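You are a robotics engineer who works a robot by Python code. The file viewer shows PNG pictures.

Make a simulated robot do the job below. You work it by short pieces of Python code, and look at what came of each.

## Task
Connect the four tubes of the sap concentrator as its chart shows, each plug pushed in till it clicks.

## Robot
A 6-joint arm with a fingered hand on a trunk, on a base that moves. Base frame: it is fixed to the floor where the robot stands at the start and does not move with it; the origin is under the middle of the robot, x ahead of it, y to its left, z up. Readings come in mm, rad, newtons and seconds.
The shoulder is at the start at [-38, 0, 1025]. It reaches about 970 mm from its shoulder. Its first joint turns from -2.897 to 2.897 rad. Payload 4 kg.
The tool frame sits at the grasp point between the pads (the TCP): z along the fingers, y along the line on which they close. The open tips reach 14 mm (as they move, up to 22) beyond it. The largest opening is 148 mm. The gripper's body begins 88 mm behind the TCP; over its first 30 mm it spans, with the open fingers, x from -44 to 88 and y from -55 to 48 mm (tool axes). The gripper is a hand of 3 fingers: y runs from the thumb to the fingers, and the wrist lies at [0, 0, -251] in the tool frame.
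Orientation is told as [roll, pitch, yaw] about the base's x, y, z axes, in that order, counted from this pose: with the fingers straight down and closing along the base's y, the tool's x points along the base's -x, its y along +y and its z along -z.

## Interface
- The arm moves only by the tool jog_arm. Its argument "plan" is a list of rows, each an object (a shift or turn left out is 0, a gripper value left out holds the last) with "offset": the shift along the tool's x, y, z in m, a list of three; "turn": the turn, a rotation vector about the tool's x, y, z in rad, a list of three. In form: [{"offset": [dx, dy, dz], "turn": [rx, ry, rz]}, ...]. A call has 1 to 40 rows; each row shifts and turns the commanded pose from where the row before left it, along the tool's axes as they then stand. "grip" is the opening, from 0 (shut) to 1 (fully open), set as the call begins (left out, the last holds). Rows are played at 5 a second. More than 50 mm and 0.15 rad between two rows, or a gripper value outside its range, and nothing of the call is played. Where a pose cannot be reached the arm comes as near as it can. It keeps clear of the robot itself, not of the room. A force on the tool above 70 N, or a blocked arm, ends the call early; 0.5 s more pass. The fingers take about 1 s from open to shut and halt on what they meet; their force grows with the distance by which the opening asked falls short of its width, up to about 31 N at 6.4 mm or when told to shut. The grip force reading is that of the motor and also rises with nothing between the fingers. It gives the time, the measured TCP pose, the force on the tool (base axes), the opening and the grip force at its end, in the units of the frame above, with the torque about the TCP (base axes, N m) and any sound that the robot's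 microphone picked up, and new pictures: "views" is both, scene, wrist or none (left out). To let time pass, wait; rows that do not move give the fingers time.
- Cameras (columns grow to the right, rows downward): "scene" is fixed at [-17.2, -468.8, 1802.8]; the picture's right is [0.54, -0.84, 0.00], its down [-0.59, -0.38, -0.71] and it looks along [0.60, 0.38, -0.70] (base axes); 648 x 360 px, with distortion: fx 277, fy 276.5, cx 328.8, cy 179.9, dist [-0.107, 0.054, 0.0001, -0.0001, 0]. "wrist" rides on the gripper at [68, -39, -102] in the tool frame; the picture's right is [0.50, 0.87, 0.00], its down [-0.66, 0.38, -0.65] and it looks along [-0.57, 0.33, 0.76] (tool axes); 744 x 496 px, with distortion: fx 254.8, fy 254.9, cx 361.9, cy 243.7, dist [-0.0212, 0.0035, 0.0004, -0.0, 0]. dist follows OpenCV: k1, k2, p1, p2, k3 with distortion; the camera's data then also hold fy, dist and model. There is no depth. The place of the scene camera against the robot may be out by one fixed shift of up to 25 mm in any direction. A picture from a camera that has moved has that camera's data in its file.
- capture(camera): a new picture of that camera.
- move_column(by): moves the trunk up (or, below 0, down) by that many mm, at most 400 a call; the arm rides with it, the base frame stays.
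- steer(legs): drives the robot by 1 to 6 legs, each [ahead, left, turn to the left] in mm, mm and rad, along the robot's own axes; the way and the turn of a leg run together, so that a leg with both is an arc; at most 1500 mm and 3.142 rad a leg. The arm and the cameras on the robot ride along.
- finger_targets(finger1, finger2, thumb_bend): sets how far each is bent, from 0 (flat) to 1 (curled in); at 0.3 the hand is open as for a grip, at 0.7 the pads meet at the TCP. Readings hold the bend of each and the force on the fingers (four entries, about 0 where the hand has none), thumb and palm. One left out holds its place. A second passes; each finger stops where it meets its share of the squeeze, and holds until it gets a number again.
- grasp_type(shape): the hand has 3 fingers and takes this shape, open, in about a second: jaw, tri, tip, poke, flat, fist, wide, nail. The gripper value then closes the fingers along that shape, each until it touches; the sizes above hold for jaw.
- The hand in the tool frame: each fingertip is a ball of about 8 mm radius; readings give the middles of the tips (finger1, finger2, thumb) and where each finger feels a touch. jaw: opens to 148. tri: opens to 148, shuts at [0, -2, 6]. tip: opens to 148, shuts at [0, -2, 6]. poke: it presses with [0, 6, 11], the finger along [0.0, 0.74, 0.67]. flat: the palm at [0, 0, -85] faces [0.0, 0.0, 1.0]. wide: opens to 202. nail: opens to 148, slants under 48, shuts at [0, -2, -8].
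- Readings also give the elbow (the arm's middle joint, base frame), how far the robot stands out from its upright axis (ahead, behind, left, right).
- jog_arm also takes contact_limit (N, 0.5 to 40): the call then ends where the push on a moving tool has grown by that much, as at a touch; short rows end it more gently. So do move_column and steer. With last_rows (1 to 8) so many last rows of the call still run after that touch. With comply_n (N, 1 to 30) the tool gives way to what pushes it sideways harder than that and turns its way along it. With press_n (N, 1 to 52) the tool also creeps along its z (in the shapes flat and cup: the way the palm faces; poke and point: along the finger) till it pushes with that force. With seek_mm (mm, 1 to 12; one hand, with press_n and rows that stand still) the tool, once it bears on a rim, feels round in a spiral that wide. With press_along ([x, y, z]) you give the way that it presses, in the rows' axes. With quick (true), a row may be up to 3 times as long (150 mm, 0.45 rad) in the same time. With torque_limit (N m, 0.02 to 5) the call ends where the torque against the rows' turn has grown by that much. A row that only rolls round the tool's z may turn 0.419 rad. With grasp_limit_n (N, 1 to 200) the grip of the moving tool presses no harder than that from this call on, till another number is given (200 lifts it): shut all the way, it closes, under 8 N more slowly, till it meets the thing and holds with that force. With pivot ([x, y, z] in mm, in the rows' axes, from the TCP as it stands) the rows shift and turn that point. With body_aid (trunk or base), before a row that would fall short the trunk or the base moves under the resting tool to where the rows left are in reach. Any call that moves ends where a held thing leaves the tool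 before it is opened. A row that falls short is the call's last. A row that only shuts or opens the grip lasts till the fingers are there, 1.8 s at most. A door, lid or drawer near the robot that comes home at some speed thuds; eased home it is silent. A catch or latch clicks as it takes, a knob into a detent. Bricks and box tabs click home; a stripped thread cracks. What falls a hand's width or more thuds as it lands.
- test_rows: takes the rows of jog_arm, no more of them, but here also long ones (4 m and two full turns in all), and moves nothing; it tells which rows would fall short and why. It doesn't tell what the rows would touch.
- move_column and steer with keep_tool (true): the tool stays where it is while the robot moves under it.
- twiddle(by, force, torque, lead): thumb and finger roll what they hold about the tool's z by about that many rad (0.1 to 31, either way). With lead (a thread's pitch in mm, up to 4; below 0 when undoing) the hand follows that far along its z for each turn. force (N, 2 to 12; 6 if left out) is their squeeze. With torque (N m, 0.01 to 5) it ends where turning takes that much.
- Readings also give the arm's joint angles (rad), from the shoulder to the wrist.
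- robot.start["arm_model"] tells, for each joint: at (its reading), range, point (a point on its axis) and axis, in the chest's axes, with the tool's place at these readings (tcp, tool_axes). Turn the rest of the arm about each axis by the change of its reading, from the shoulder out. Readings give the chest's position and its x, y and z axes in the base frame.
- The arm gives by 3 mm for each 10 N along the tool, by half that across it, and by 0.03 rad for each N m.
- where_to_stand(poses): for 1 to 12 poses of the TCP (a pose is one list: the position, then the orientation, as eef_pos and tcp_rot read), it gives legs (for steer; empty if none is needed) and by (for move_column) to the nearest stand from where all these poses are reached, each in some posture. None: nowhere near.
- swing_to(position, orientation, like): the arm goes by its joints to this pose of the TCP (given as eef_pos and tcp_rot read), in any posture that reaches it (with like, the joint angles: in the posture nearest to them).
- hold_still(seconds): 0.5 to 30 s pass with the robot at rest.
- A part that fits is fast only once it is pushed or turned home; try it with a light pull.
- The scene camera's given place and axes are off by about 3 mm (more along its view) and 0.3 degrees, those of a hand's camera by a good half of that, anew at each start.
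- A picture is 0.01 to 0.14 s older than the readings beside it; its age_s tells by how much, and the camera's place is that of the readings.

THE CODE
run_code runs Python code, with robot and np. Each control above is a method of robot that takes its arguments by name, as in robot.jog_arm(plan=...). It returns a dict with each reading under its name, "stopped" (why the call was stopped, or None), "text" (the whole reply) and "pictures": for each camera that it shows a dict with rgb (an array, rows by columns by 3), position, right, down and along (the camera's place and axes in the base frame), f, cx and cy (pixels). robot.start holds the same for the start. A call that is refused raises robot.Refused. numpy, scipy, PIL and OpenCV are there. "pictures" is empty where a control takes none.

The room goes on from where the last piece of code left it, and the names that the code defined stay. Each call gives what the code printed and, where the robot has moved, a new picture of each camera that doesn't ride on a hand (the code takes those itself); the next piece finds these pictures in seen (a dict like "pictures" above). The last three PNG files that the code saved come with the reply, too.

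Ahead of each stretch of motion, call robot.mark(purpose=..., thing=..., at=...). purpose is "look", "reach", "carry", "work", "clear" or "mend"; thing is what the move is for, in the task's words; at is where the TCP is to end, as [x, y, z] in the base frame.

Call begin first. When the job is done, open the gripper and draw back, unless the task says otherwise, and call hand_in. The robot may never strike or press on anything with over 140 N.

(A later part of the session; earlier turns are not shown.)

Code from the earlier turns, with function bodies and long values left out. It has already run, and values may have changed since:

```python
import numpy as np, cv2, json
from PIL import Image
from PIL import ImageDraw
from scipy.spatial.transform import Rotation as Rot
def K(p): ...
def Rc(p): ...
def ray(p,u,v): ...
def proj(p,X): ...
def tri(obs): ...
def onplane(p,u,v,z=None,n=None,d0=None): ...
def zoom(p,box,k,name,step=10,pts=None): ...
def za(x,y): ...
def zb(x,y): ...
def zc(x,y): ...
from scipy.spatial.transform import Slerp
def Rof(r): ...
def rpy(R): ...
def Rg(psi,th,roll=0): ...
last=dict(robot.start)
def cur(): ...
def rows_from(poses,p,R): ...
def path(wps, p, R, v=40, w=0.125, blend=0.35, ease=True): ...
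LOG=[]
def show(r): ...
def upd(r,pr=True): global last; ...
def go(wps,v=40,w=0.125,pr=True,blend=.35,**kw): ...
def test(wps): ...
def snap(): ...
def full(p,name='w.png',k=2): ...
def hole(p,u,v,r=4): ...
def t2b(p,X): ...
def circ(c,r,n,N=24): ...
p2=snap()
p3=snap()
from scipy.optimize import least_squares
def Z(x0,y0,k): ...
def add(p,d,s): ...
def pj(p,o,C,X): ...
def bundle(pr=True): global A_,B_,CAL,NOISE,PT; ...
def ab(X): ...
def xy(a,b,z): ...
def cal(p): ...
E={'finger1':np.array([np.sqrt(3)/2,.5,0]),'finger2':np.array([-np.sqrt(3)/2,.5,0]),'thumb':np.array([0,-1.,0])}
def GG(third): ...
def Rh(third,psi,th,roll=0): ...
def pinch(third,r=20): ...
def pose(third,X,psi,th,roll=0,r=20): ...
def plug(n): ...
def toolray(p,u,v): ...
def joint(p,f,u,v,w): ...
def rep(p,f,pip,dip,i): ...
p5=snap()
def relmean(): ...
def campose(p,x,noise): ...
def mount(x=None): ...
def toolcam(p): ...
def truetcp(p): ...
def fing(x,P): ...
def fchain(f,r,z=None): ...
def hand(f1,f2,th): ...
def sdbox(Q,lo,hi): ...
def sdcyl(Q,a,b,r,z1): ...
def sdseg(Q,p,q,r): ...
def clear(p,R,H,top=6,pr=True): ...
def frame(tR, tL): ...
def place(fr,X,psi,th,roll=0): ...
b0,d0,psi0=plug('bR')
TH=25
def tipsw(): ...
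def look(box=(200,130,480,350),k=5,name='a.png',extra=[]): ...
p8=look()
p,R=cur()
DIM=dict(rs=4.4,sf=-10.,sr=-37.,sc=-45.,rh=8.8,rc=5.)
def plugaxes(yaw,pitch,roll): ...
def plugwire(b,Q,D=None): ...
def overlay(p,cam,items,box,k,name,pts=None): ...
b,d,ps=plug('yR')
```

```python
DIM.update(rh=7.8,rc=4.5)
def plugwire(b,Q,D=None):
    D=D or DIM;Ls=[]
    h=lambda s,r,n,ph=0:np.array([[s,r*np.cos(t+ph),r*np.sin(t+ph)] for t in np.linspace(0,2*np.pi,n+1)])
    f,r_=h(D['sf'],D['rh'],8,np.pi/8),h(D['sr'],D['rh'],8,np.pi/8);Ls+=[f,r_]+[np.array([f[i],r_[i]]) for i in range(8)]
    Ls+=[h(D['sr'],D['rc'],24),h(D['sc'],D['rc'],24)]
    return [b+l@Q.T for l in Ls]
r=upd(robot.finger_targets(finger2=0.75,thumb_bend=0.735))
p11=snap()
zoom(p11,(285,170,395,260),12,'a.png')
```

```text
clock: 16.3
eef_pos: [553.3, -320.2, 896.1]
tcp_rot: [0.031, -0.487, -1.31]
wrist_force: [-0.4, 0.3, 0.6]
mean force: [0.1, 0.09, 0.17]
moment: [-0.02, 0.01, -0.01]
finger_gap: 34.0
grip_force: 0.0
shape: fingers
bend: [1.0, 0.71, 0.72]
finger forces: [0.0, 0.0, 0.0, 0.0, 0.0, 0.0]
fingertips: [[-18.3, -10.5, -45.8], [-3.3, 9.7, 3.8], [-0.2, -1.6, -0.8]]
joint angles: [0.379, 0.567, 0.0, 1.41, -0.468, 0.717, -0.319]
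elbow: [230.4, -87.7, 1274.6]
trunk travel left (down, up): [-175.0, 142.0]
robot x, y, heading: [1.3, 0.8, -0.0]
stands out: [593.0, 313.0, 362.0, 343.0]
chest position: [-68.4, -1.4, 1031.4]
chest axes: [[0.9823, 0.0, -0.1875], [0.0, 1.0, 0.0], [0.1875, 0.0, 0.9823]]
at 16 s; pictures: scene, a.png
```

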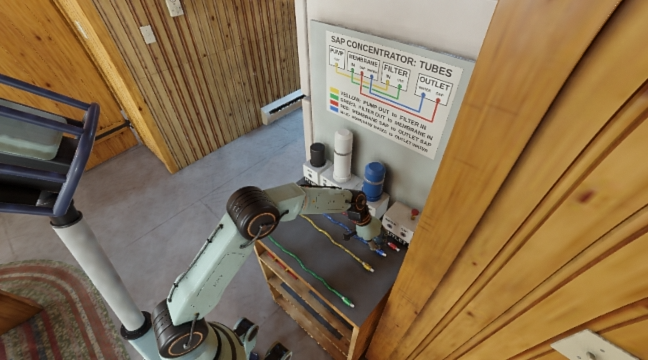

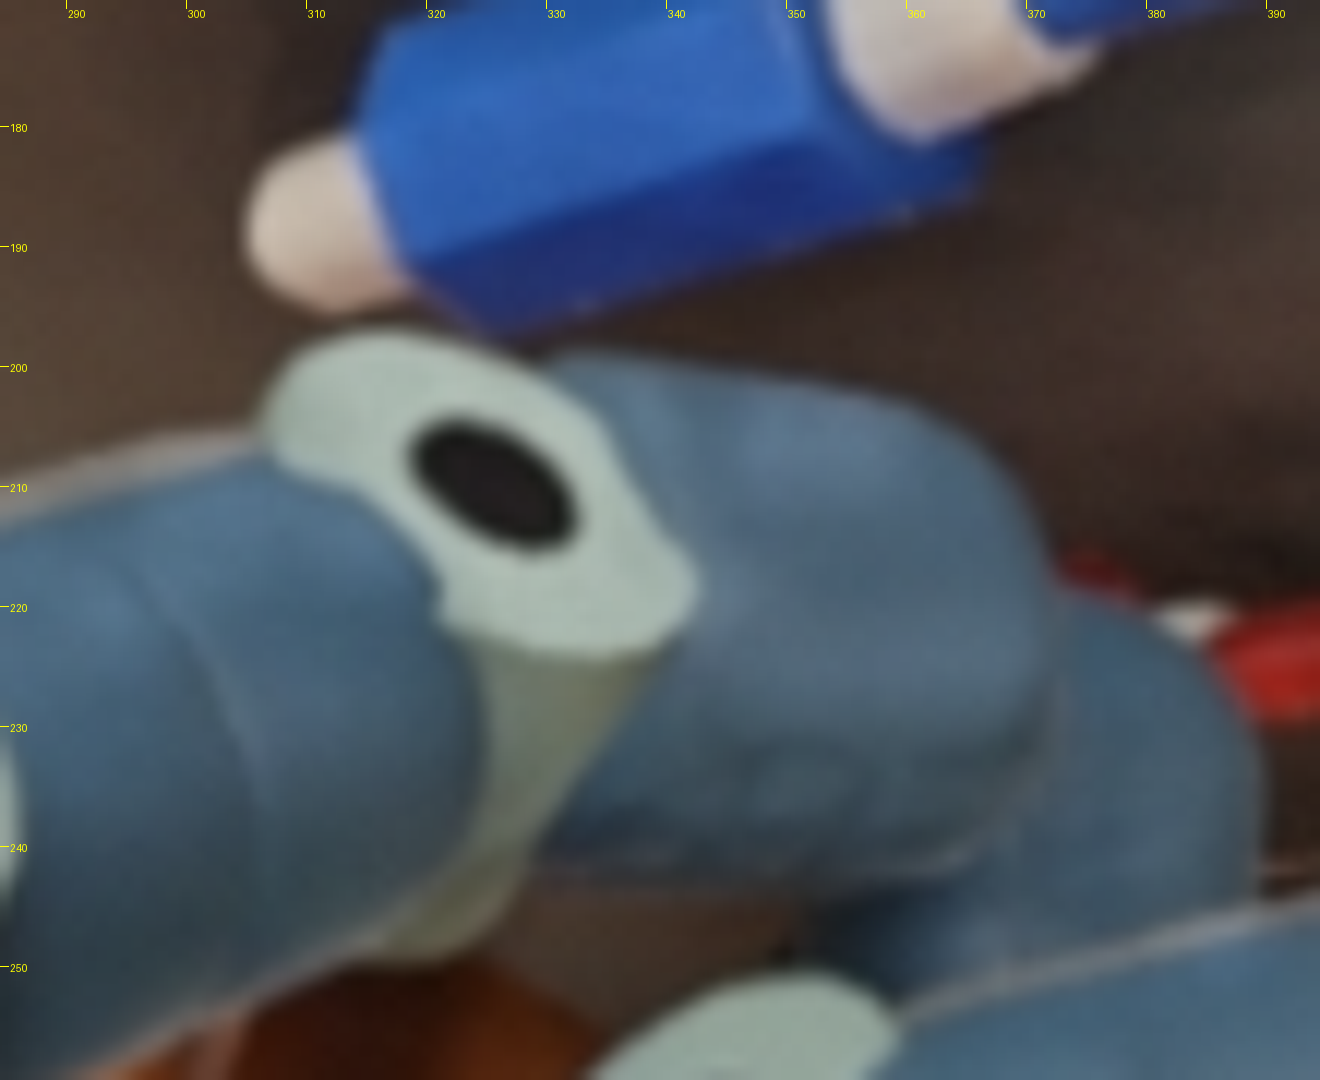

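```python
robot.mark(purpose='mend',thing='blue tube, right plug',at=[552,-322,872])
r=upd(robot.finger_targets(finger2=0.62,thumb_bend=0.62))
p12=look((240,130,440,310),7)
```

```text
clock: 17.2
eef_pos: [553.3, -320.2, 896.1]
tcp_rot: [0.031, -0.487, -1.31]
wrist_force: [0.4, 0.9, -0.2]
mean force: [0.11, 0.09, -0.13]
moment: [0.02, -0.01, -0.01]
finger_gap: 34.5
grip_force: 0.0
shape: fingers
bend: [1.0, 0.62, 0.63]
finger forces: [0.0, 0.0, 0.1, 0.0, 0.0, 0.0]
fingertips: [[-18.3, -10.5, -45.8], [-19.3, 10.6, 5.7], [-0.4, -16.2, 0.4]]
joint angles: [0.379, 0.567, 0.0, 1.41, -0.468, 0.717, -0.319]
elbow: [230.4, -87.7, 1274.6]
trunk travel left (down, up): [-175.0, 142.0]
robot x, y, heading: [1.3, 0.8, -0.0]
stands out: [598.0, 313.0, 362.0, 354.0]
chest position: [-68.4, -1.4, 1031.4]
chest axes: [[0.9823, 0.0, -0.1875], [0.0, 1.0, 0.0], [0.1875, 0.0, 0.9823]]
at 17 s; pictures: scene, a.png
```

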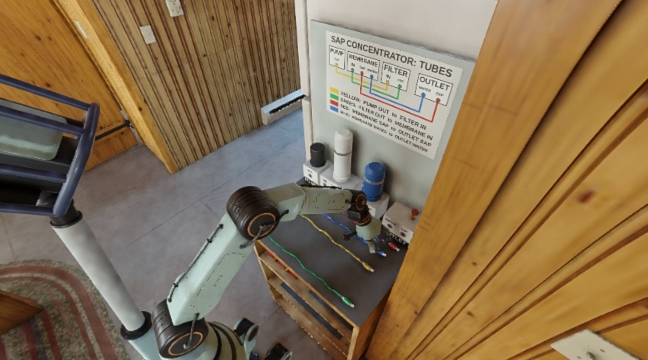

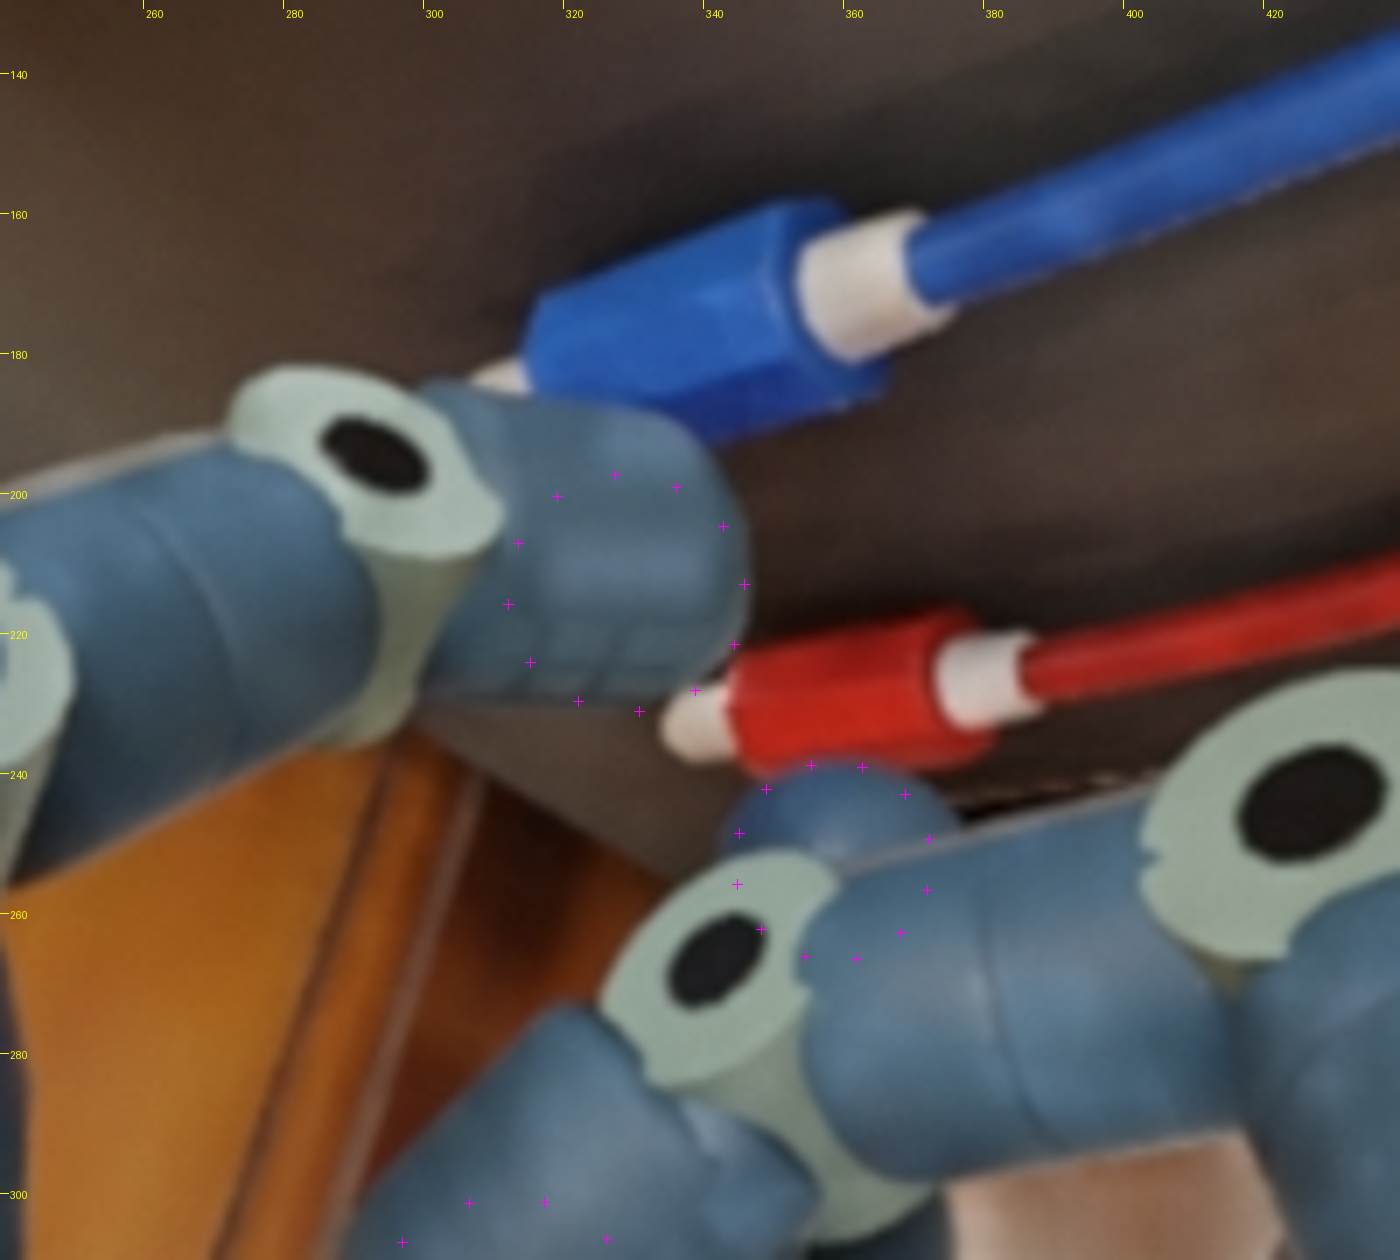

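```python
def fitplug(cam,pts,b0,yaw0,pitch0,prior,pr=True):
    # pts: dict kind -> pixel list; prior(b,yaw,pitch,Q)-> residuals ; angles in deg
    rays={k:[ray(cam,*uv) for uv in v] for k,v in pts.items()}
    def res(x,only=False):
        b=x[:3];Q=plugaxes(x[3],x[4],0);e=Q[:,0];r=[]
        for k,rr in rays.items():
            for o,d in rr:
                if k in('body','col','stem'):
                    n=np.cross(d,e);r.append(abs((o-b)@n)/np.linalg.norm(n)-dict(body=7.5,col=DIM['rc'],stem=DIM['rs'])[k])
                elif k=='ball': r.append(np.linalg.norm(np.cross(b-o,d))-DIM['rs'])
                else:
                    s,rad=dict(colfront=(DIM['sr'],DIM['rc']),colrear=(DIM['sc'],DIM['rc']),bodyfront=(DIM['sf'],7.5),bodyrear=(DIM['sr'],7.5))[k]
                    C=circ(b+s*e,rad,e,180); w=np.linalg.norm(np.cross(C-o,d),axis=1)
                    X=o+d*((b+s*e-o)@e)/(d@e); r.append(np.sign(np.linalg.norm(X-b-s*e)-rad)*w.min())
        r=np.array(r)
        return r if only else np.r_[r/.25,prior(b,x[3],x[4],Q)]
    s=least_squares(res,np.r_[b0,yaw0,pitch0],diff_step=None,x_scale=[1,1,1,2,2])
    if pr: print('fit',s.x,'res',res(s.x,True),'prior',np.array(prior(s.x[:3],s.x[3],s.x[4],plugaxes(s.x[3],s.x[4],0))),'sd',np.sqrt(np.diag(np.linalg.pinv(s.jac.T@s.jac))))
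    return s.x
def ontable(b,yaw,pitch,Q): return [(b[2]-CAL['zp'])/.3,pitch/.5]
z1=Z(285,170,12);z2=Z(240,130,7)
pts=dict(ball=[z1(243,228),z1(270,165),z1(280,295),z1(330,313)],body=[z2(600,271),z2(750,209),z1(560,318),z1(900,222)],col=[z2(870,222),z2(900,343)],colfront=[z2(797,290),z2(820,342)],bodyfront=[z2(523,352)])
x=fitplug(cal(p12),pts,b0,psi0,0,ontable); print(ab(x[:3]))
overlay(p12,cal(p12),[(x[:3],plugaxes(x[3],x[4],0))],(280,140,400,250),10,'a.png',pts=proj(cal(p12),[PT['rR_ball'],PT['rR_col']]))
print(truetcp(p12)[0],cur()[0])
```

```text
fit [ 538.  -355.7  868.2  -99.4   -0.3] res [ 0.1 -0.1  0.1 -0.   0.4  0.5  0.   0.3 -0.3 -0.1  0.1  0.1 -0.4] prior [ 0.2 -0.6] sd [0.2 0.5 0.3 0.4 0.4]
[ 588.5 -263.7  868.2]
[ 553.6 -320.9  896. ] [ 553.3 -320.2  896.1]
at 17 s; pictures: a.png
```

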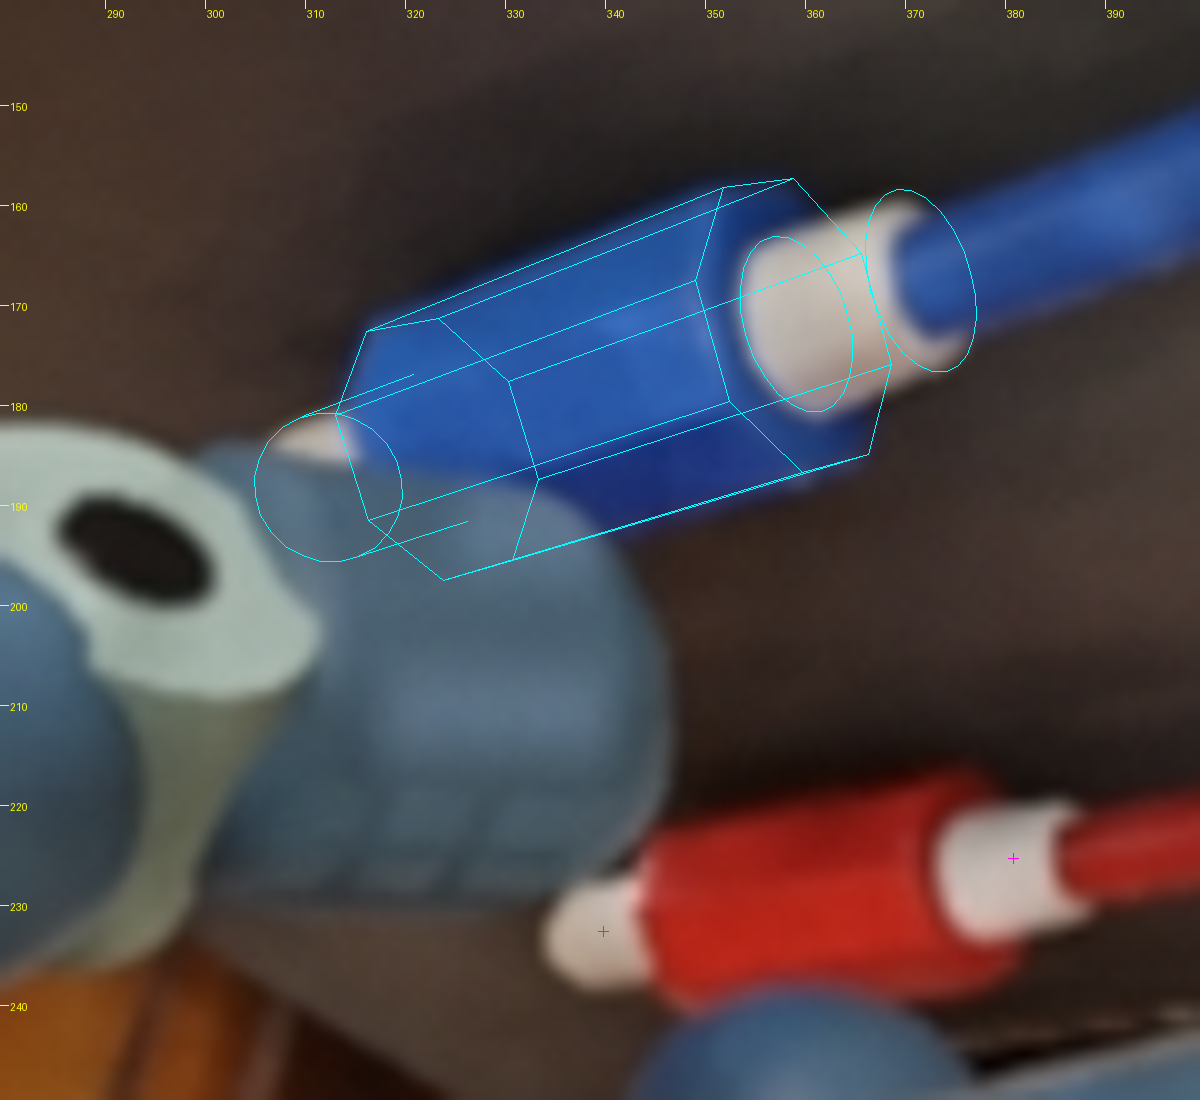

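```python
DIM['rh']=8.
frR=frame([0,-15.5,2.5],E['finger2']*15+[0,0,6.3])
def unit(psi): return np.array([np.cos(np.radians(psi)),np.sin(np.radians(psi)),0])
Xg=x[:3]-26*unit(x[3]); Xg[2]=870.0
pg=place(frR,Xg-2.6*unit(x[3]+90),x[3],TH)
print(ab(pg[0]+np.array(last['fingertips'])@pg[1].T))
go([(pg[0]+[0,0,13],pg[1]),(pg[0]+[0,0,1],pg[1])],v=7,w=.06,pr=False)
print(last['wrist_force'],last['finger forces'],last['fingertips'],cur()[0],pg[0]);print(tipsw())
p13=look((260,150,420,290),8)
```

```text
[[ 579.  -228.9  920.7]
 [ 605.  -240.7  873. ]
 [ 571.9 -237.4  872.1]]
[0.0, -0.1, -0.5] [0.0, 0.0, 0.1, 0.0, 0.1, 0.0] [[-18.3, -10.5, -45.8], [-18.7, 12.3, 6.2], [-0.4, -16.2, 0.4]] [ 541.4 -323.9  870.4] [ 540.8 -320.9  870.8]
[[ 579.7 -231.7  920.3]
 [ 607.4 -242.4  871.9]
 [ 573.1 -240.4  871.7]]
at 19 s; pictures: scene, a.png
```

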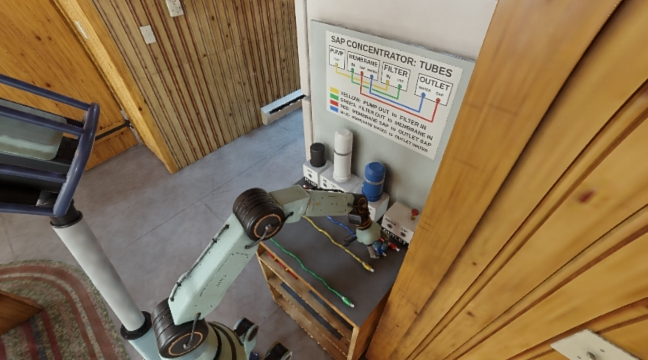

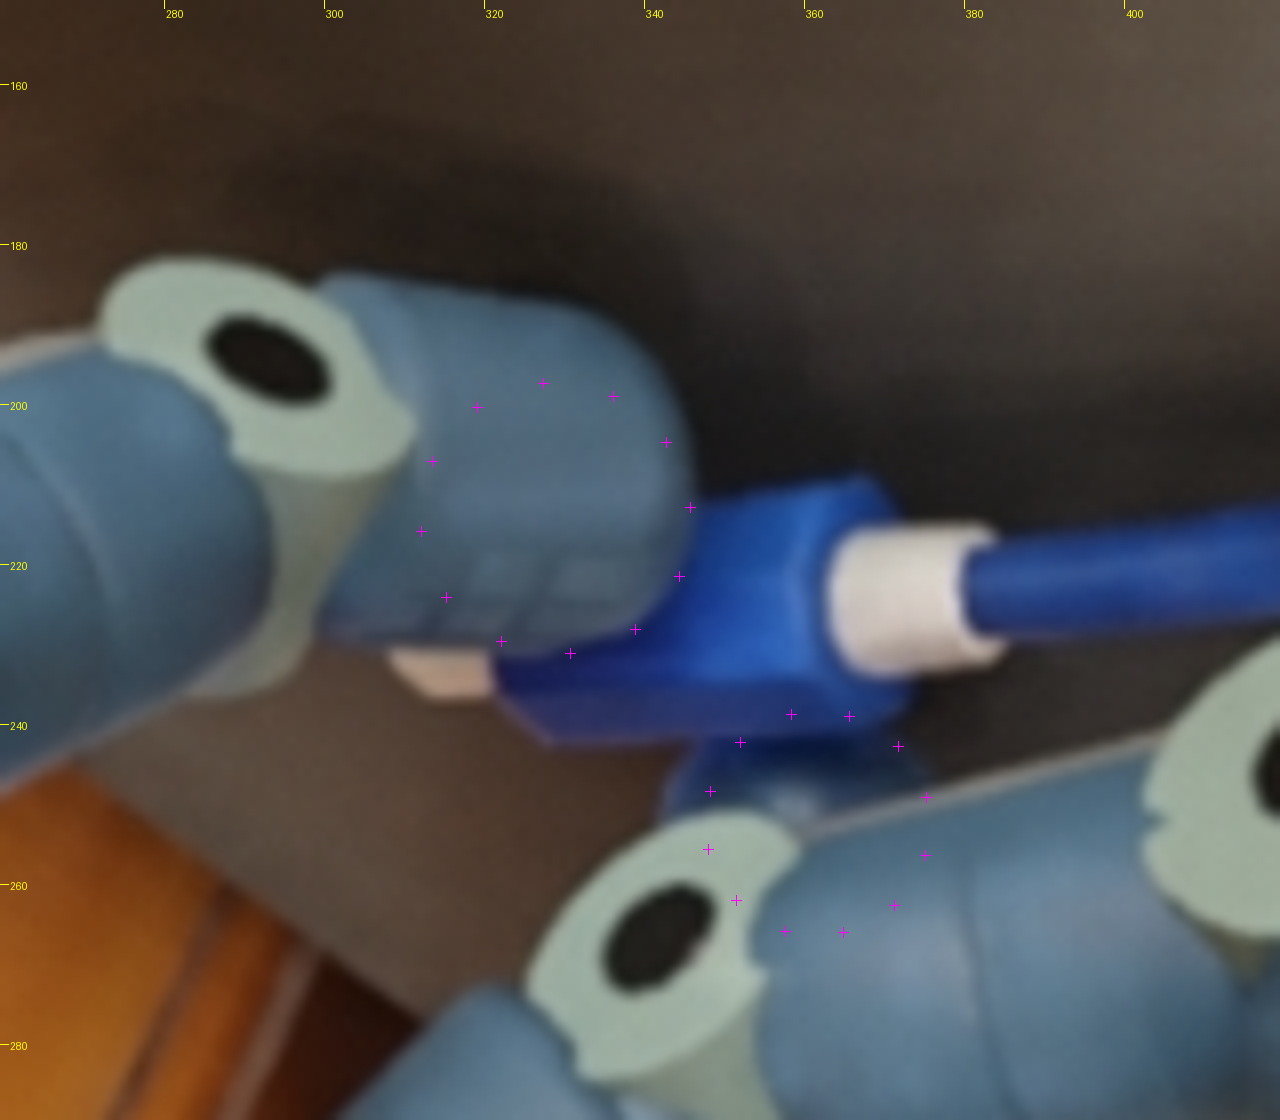

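```python
z1=Z(260,150,8)
pts=dict(ball=[z1(390,655),z1(410,682)],stem=[z1(460,699)],body=[z1(720,503),z1(850,479),z1(570,744),z1(850,730)],col=[z1(930,524),z1(930,672)],colfront=[z1(829,595),z1(850,660)],bodyfront=[z1(492,690)])
x2=fitplug(cal(p13),pts,x[:3],x[3],0,ontable); print(ab(x2[:3]),ab(x[:3]))
tp,tR=truetcp(p13); print(tp,cur()[0])
Q=plugaxes(x2[3],0,0); print((tp+np.array(last['fingertips'])@tR.T-x2[:3])@Q)
```

```text
fit [ 537.8 -355.3  868.   -98.8   -0.4] res [ 0.1 -0.2 -0.2 -0.2  0.2  0.3  0.2 -0.1 -0.1  0.2  0.  -0.2] prior [-0.4 -0.8] sd [0.4 0.5 0.3 0.6 0.4]
[ 588.3 -263.4  868. ] [ 588.5 -263.7  868.2]
[ 542.  -323.3  870.2] [ 541.4 -323.9  870.4]
[[-32.5  -7.9  52.1]
 [-21.5  19.7   3.7]
 [-23.8 -14.5   3.4]]
at 19 s; pictures: none, as the robot has not moved
```

```python
p,R=cur()
go([(p+Q@np.array([-2.5,-1,-2.6]),R)],v=1.5,pr=False)
print(last['wrist_force'],last['finger forces'],last['fingertips']);print(tipsw())
r=upd(robot.finger_targets(finger2=0.70,thumb_bend=0.695))
print(tipsw())
p14=look((260,150,420,290),8)
```

```text
[-0.4, 0.6, 0.4] [0.1, 0.3, 0.0, 0.0, 0.1, 0.1] [[-18.3, -10.5, -45.8], [-19.5, 11.5, 5.7], [-0.5, -14.8, -3.5]]
[[ 577.5 -225.6  917.3]
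 [ 604.9 -237.3  869.9]
 [ 571.6 -232.1  872.1]]
clock: 21.4
eef_pos: [543.6, -318.7, 872.6]
tcp_rot: [-0.094, -0.463, -1.164]
wrist_force: [3.2, 1.0, 9.2]
mean force: [0.41, 0.67, 5.72]
moment: [-0.07, -0.13, 0.06]
finger_gap: 30.9
grip_force: 3.5
shape: fingers
bend: [1.0, 0.61, 0.69]
finger forces: [0.1, 6.0, 0.0, 0.1, 1.1, 0.0]
fingertips: [[-18.3, -10.5, -45.8], [-18.3, 5.5, 11.3], [0.2, -3.1, -3.9]]
touch: [-, [-18.3, 10.6, 20.9], [-1.9, -2.2, 3.5]]
joint angles: [0.368, 0.607, 0.0, 1.4, -0.485, 0.759, -0.417]
elbow: [240.4, -88.6, 1259.8]
trunk travel left (down, up): [-175.0, 142.0]
robot x, y, heading: [1.3, 0.8, -0.0]
stands out: [585.0, 313.0, 362.0, 349.0]
chest position: [-68.6, -1.0, 1031.4]
chest axes: [[0.9823, 0.0, -0.1872], [-0.0001, 1.0, -0.0004], [0.1872, 0.0004, 0.9823]]
[[ 580.5 -225.9  922.5]
 [ 603.5 -242.1  870.2]
 [ 584.7 -226.   876.2]]
at 21 s; pictures: scene, a.png
```

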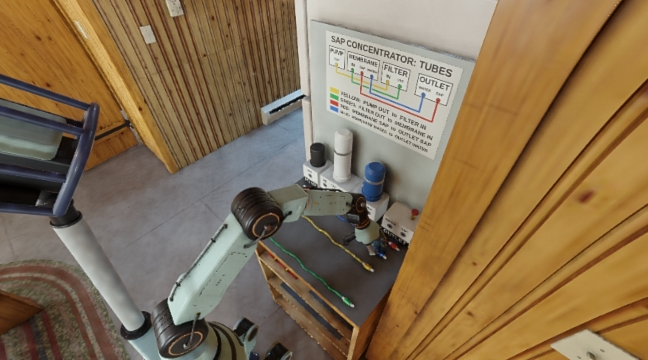

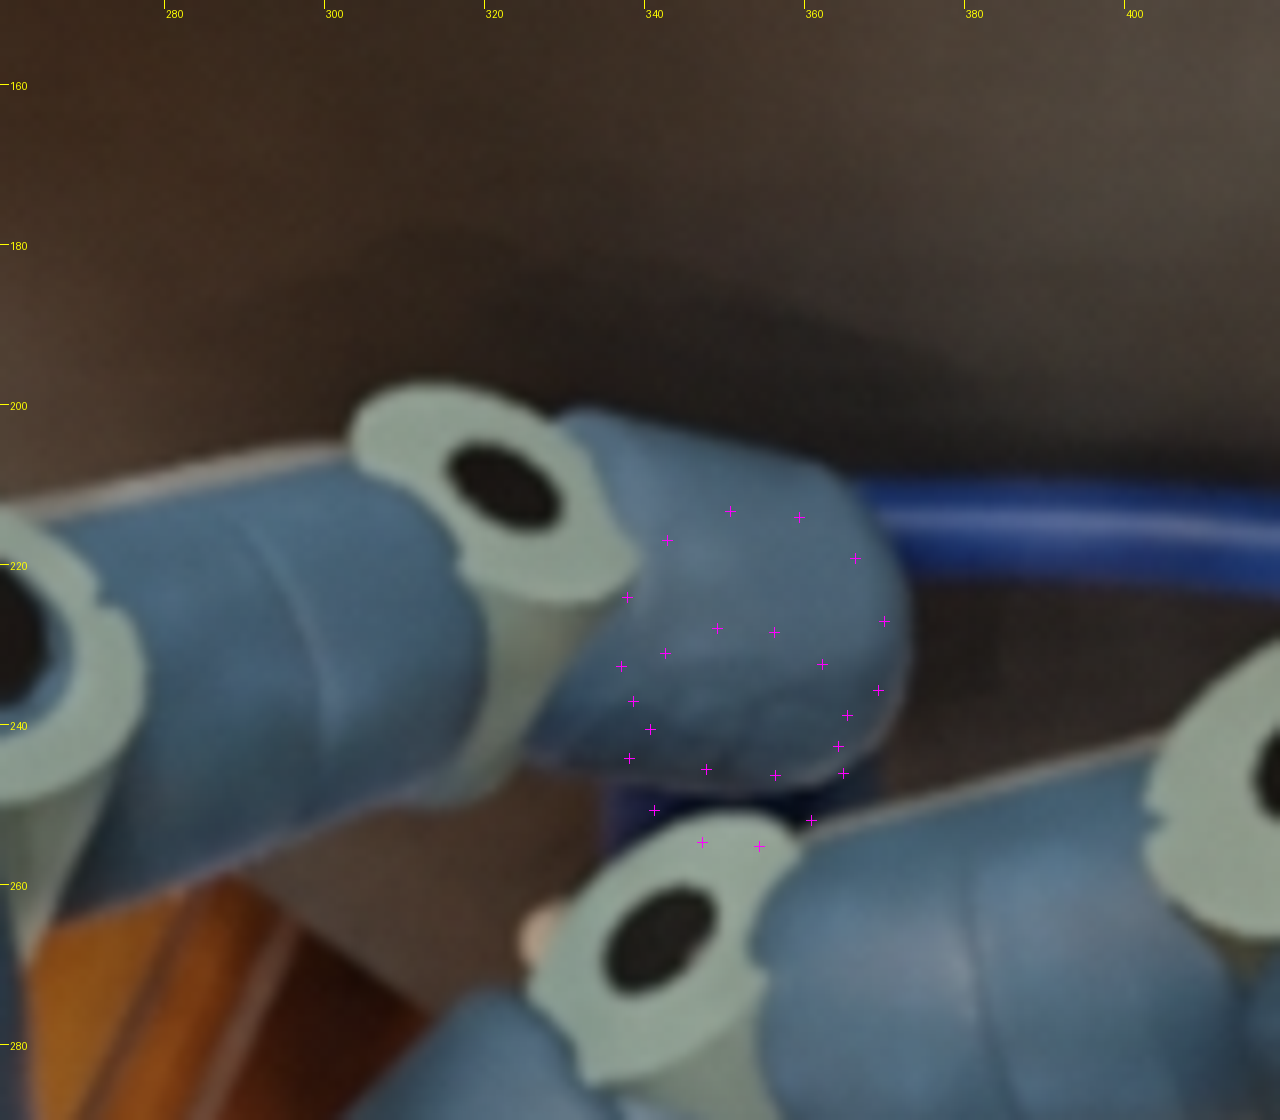

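```python
r=upd(robot.finger_targets(finger2=0.61,thumb_bend=0.60),False)
print(last['wrist_force'],last['finger forces'],last['fingertips']);print(tipsw())
p,R=cur()
go([(p+[0,0,12],R)],v=8,pr=False)
print(last['wrist_force'],last['finger forces'],last['fingertips'],last['eef_pos']);print(tipsw())
p15=look((260,150,420,290),8)
```

```text
[-1.5, -0.3, 6.4] [0.0, 0.0, 0.0, 0.0, 0.9, 0.0] [[-18.3, -10.5, -45.8], [-24.9, 18.9, 10.9], [0.3, -20.2, -2.0]]
[[ 578.  -226.5  920.3]
 [ 615.3 -240.8  870. ]
 [ 567.4 -235.9  873.8]]
[0.8, 0.0, -0.3] [0.0, 0.0, 0.0, 0.1, 0.0, 0.0] [[-18.3, -10.5, -45.8], [-20.9, 10.9, 6.0], [-0.3, -18.6, -1.1]] [540.8, -317.8, 880.7]
[[ 578.3 -225.7  930.7]
 [ 605.6 -238.8  883.4]
 [ 569.1 -234.9  883.6]]
at 26 s; pictures: scene, a.png
```

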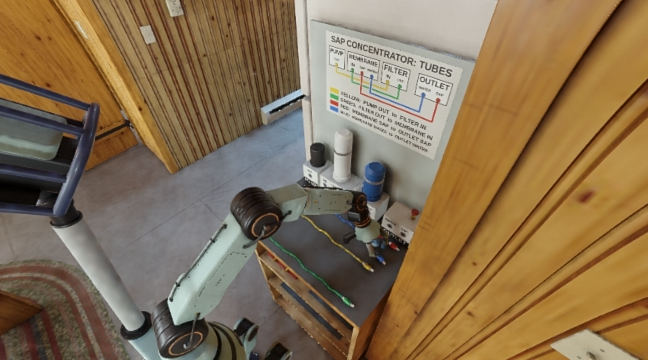

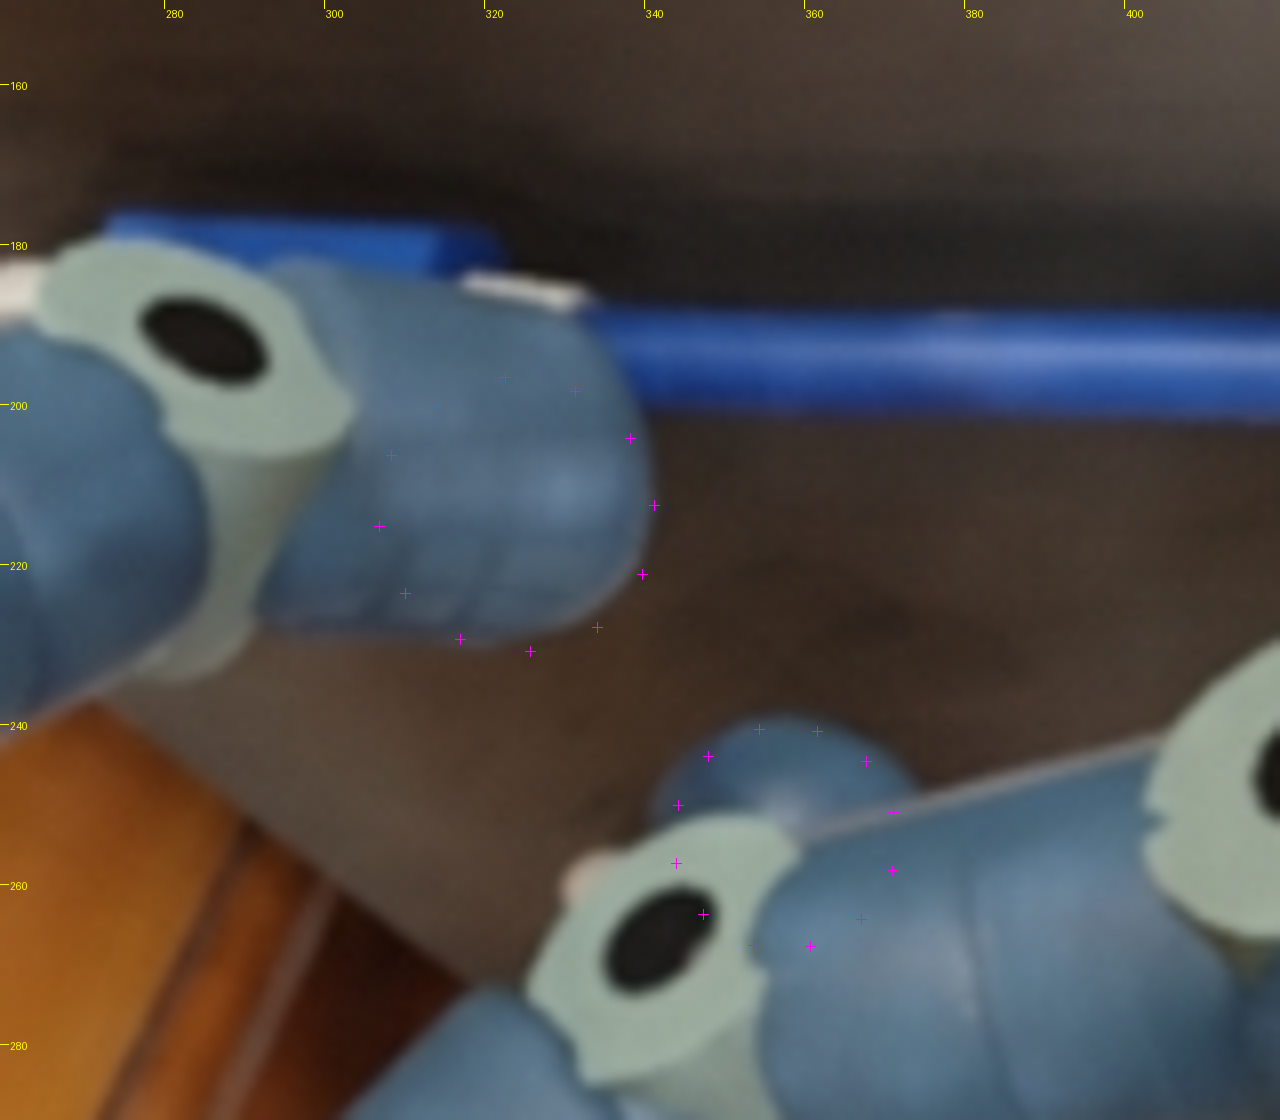

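```python
full(p15); zoom(p15,(210,150,370,230),9,'a.png')
for l in LOG[-4:]: print(l['clock'],l['eef_pos'],l['stopped'])
```

```text
20.1 [540.3, -317.7, 867.4] None
21.4 [543.6, -318.7, 872.6] None
24.6 [540.7, -318.8, 870.4] None
25.7 [540.8, -317.8, 880.7] None
at 26 s; pictures: w.png, a.png
```

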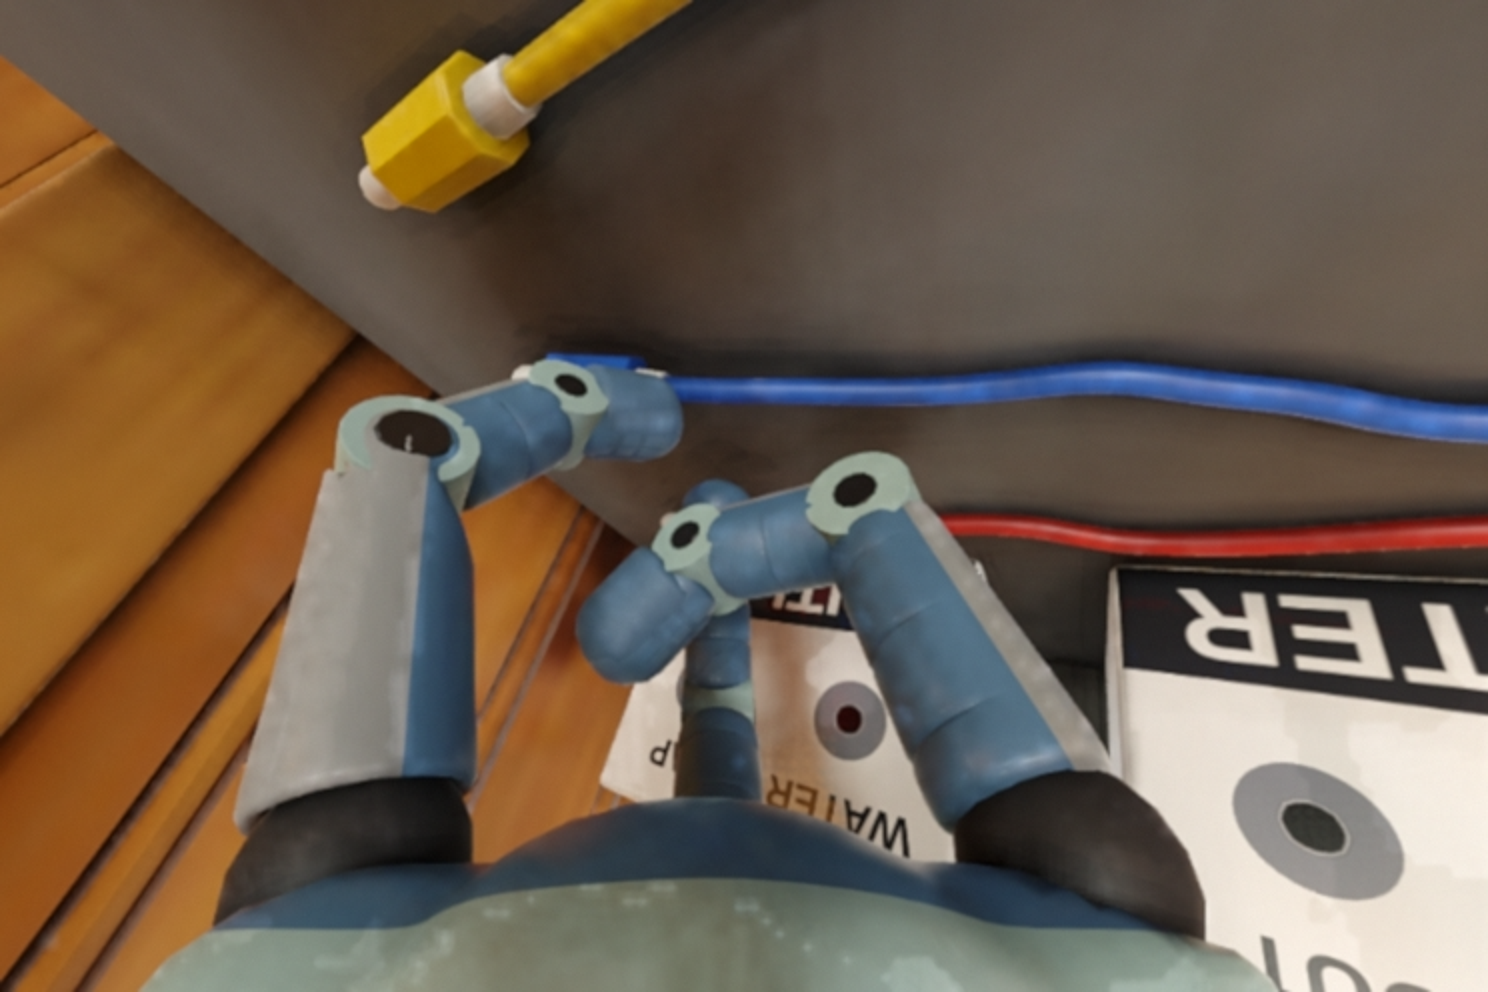

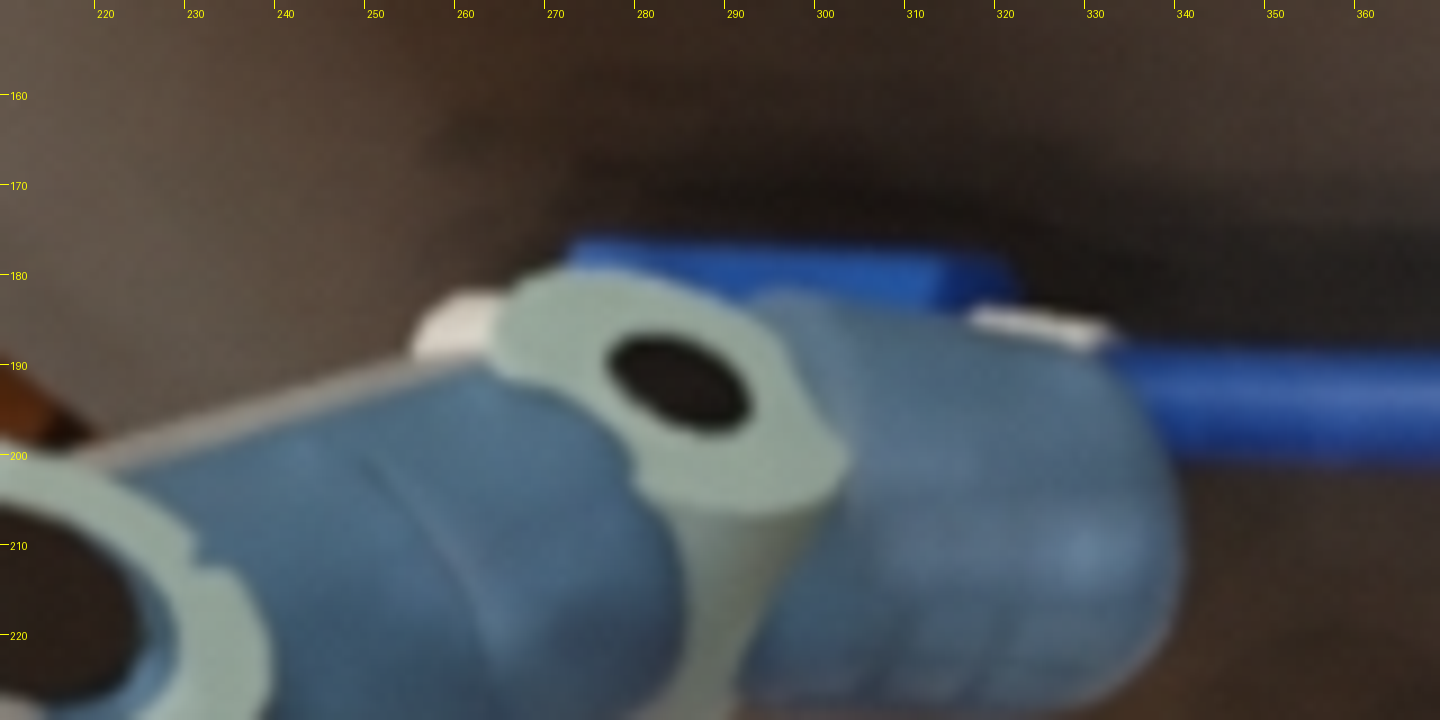

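```python
def ring(p,name,guess=None,pr=False):
    # centre of a socket from the outline of its grey ring, measured in the panel's plane
    cam=cal(p); c=PT[name].copy() if guess is None else guess
    g=p['rgb'].astype(np.float32).mean(2); Zv=np.array([0,0,1.])
    from scipy.ndimage import map_coordinates, gaussian_filter1d
    for it in range(3):
        Pp=[]
        for t in np.linspace(0,2*np.pi,48,endpoint=False):
            rr=np.arange(8,17,.1); X=c+np.outer(rr,np.cos(t)*B_+np.sin(t)*Zv); uv=proj(cam,X)
            if uv.min()<1 or uv[:,0].max()>742 or uv[:,1].max()>494: continue
            val=map_coordinates(g,[uv[:,1],uv[:,0]],order=1); dv=gaussian_filter1d(val,3,order=1); i=dv.argmax()
            col=p['rgb'][int(uv[min(i+15,len(rr)-1),1]),int(uv[min(i+15,len(rr)-1),0])].astype(int); cin=p['rgb'][int(uv[max(i-15,0),1]),int(uv[max(i-15,0),0])].astype(int)
            if 3<i<len(rr)-4 and dv[i]>.6 and col[0]>=col[2] and col[0]>=col[1] and cin[2]-cin[0]<15: Pp.append(rr[i]*np.array([np.cos(t),np.sin(t)]))
        Pp=np.array(Pp)
        s=least_squares(lambda v:np.r_[np.linalg.norm(Pp-v[:2],axis=1)-v[2],(v[2]-RR)*RW],[0,0,RR],loss='cauchy',f_scale=.2)
        c=c+s.x[0]*B_+s.x[1]*Zv
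    if pr: print(name,'n',len(Pp),'r',s.x[2].round(2),'rms',np.median(np.abs(s.fun)).round(2),'off',ab(c-PT[name]))
    return tuple(proj(cam,c)[0])
RR=12.3;RW=.01
for p,ns in [(p2,['o_wat','o_sap']),(p3,['f_in','f_out','m_wat']),(p5,['f_out']),(p15,['o_wat','f_out']),(p8,['f_out'])]:
    for n in ns: print(ring(p,n,pr=True))
```

```text
o_wat n 48 r 11.84 rms 0.12 off [-0.  -0.   0.2]
(np.float64(395.24834219822804), np.float64(248.13620296635432))
o_sap n 48 r 11.89 rms 0.11 off [-0.   0.1  0.2]
(np.float64(343.75663055125017), np.float64(267.54815008684693))
f_in n 48 r 11.96 rms 0.05 off [-0.  -0.1  0.2]
(np.float64(577.2210734684859), np.float64(178.97149419513))
f_out n 48 r 11.89 rms 0.08 off [ 0.  -0.2  0.1]
(np.float64(503.1017375870397), np.float64(206.8967227994802))
m_wat n 43 r 11.9 rms 0.09 off [ 0.  -0.4  0.2]
(np.float64(702.2385365730979), np.float64(131.7959050870202))
f_out n 48 r 11.95 rms 0.04 off [-0.  -0.2 -0. ]
(np.float64(668.5997191436663), np.float64(327.1363507698136))
o_wat n 48 r 11.97 rms 0.06 off [-0.  -0.2  0. ]
(np.float64(423.95388104488154), np.float64(359.1809492163867))
f_out n 48 r 12.01 rms 0.01 off [ 0.  -0.2 -0.2]
(np.float64(655.4764007200388), np.float64(412.89065448349726))
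f_out n 33 r 11.99 rms 0.02 off [ 0.  -0.7  0.6]
(np.float64(697.7892304299539), np.float64(400.97552145553425))
at 26 s; pictures: none, as the robot has not moved
```

```python
RR=12.;RW=.5
add(p15,{n:ring(p15,n) for n in['o_wat','f_out']},.3)
add(p8,{n:ring(p8,n) for n in['f_out']},.4)
bundle()
z1=Z(210,150,9)
pts=dict(ball=[z1(413,350),z1(432,312),z1(470,290)],body=[z1(590,237),z1(960,252)],col=[z1(1000,305),z1(1090,320)],bodyfront=[z1(566,262)])
x=fitplug(cal(p15),pts,x[:3]-[5,20,0],x[3]-10,0,ontable); print(ab(x[:3]))
overlay(p15,cal(p15),[(x[:3],plugaxes(x[3],x[4],0))],(240,160,370,230),10,'a.png')
tp,tR=truetcp(p15); print(tp,cur()[0])
```

```text
cost 27.51246444691959 148
mount [2.  0.4 2.6] [-0.14, 0.09, -0.01] sd [0.3 1.  0.9] [0.09, 0.1, 0.09]
scene [ -2.9   4.8 -13.5] [ 0.2  0.2 -0.2]
psi -9.33285173586271 [('a', np.float64(675.6)), ('zs', np.float64(920.2)), ('zp', np.float64(869.0)), ('zt', np.float64(861.6))] [1.  1.  1.2 1.6]
big [(5, 'yR_ball', [-1.3, 0.3]), (5, 'o_wat', [1.0, -0.8])]
fit [ 504.5 -366.7  869.  -116.5    0. ] res [ 0.2 -0.1 -0.1  0.2  0.1  0.3 -0.3 -0.1] prior [0.1 0. ] sd [0.2 0.7 0.3 0.7 0.5]
[ 557.3 -280.   869. ]
[ 540.9 -318.1  880.3] [ 540.8 -317.8  880.7]
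at 26 s; pictures: a.png
```

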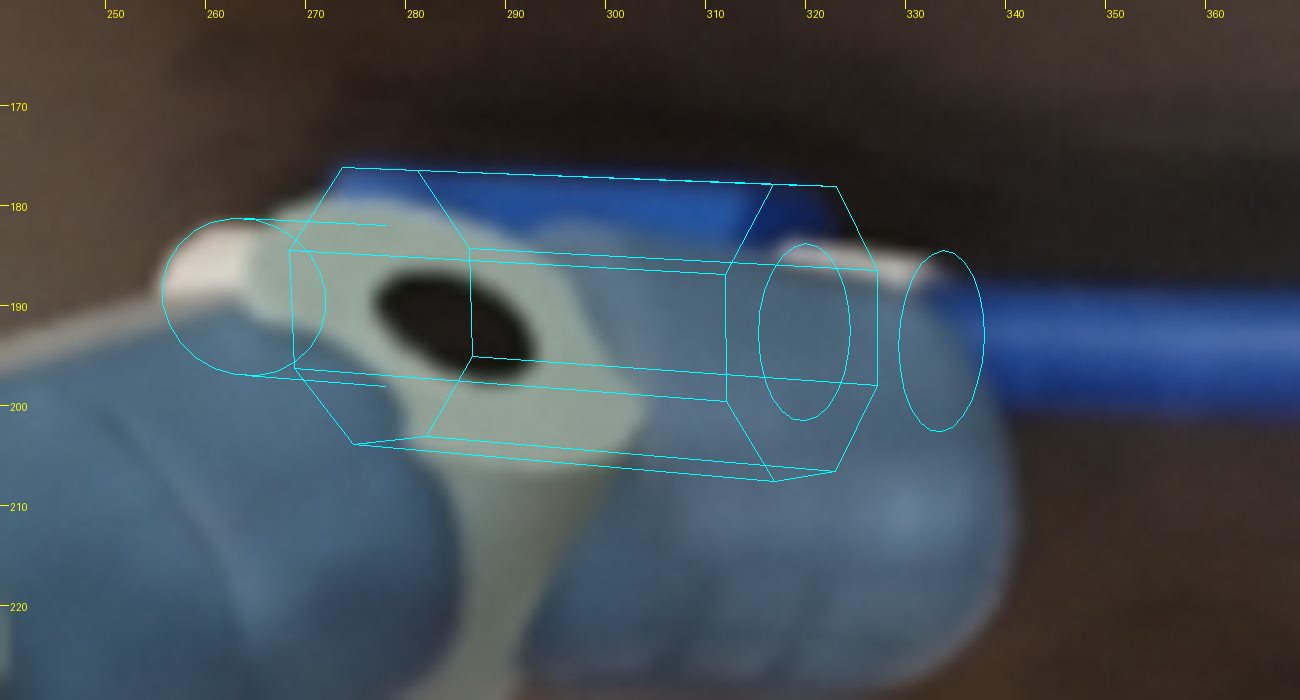

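```python
CMD=[tp.copy(),tR.copy()]
def blendpose(pm,Rm,g):
    CMD[0]=CMD[0]+g*(pm-CMD[0]); CMD[1]=Rot.from_rotvec(g*Rot.from_matrix(Rm@CMD[1].T).as_rotvec()).as_matrix()@CMD[1]
def go(wps,v=40,w=0.125,pr=False,blend=.35,g=.35,still=0,**kw):
    p,R=CMD; ps=path(wps,p,R,v,w,blend); ps+=[ps[-1]]*still
    r=upd(robot.jog_arm(plan=rows_from(ps,p,R),**kw),pr)
    pm,Rm=cur()
    if r['stopped']: CMD[0],CMD[1]=pm,Rm; print('STOPPED',r['stopped'])
    else:
        CMD[0],CMD[1]=np.array(ps[-1][0]),ps[-1][1]; e=pm-CMD[0]; er=Rot.from_matrix(Rm@CMD[1].T).as_rotvec()*1000; blendpose(pm,Rm,g)
        print('err',ab(e),er,end=' ')
    brief(); return r
def brief():
    r=last; F=r.get('mean force',r['wrist_force'])
    print('t',r['clock'],'F(ab)',ab(np.array(F,float)),'ff',r['finger forces'],'tips',r['fingertips'])
    for l in r['text'].split('\n'):
        if any(w in l.lower() for w in('sound','click','thud','heard','touch:','short','microph')): print('   >>',l)
def fing_(**kw): upd(robot.finger_targets(**kw),False); brief(); print('   bend',last['bend'])
Q=plugaxes(x[3],0,0)
Xg=x[:3]-26*unit(x[3]); Xg[2]=871.5
pg=place(frR,Xg-1.2*unit(x[3]+90),x[3],TH)
clear(*pg,hand((None,),(24,),(18.6,-1.1)))
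print((pg[0]+np.array(last['fingertips'])@pg[1].T-x[:3])@Q)
mid=(CMD[0]+pg[0])/2; mid[2]=pg[0][2]+22
Rm=Slerp([0,1],Rot.from_matrix([CMD[1],pg[1]]))(.5).as_matrix()
go([(CMD[0]+[0,0,9],CMD[1]),(pg[0]+[0,0,19],pg[1]),(pg[0]+[0,0,1.5],pg[1])],v=12,w=.08)
p16=look((260,150,420,290),8)
```

```text
[(3.6, 'f2', 'table'), (3.9, 'th', 'table'), (21.1, 'f1', 'table'), (56.2, 'cam', 'table'), (61.7, 'palm', 'outlet'), (62.6, 'f2', 'outlet')]
[[-34.8  -8.2  53.2]
 [-21.8  18.9   5.8]
 [-25.7 -17.6   6.1]]
err [ 0.4 -1.9 -0.8] [-0.3  3.6  1.8] t 27.8 F(ab) [ 0.1 -0.2  0.7] ff [0.0, 0.0, 0.1, 0.0, 0.0, 0.0] tips [[-18.3, -10.5, -45.8], [-21.1, 12.1, 6.7], [0.2, -19.2, -0.2]]
at 28 s; pictures: scene, a.png
```

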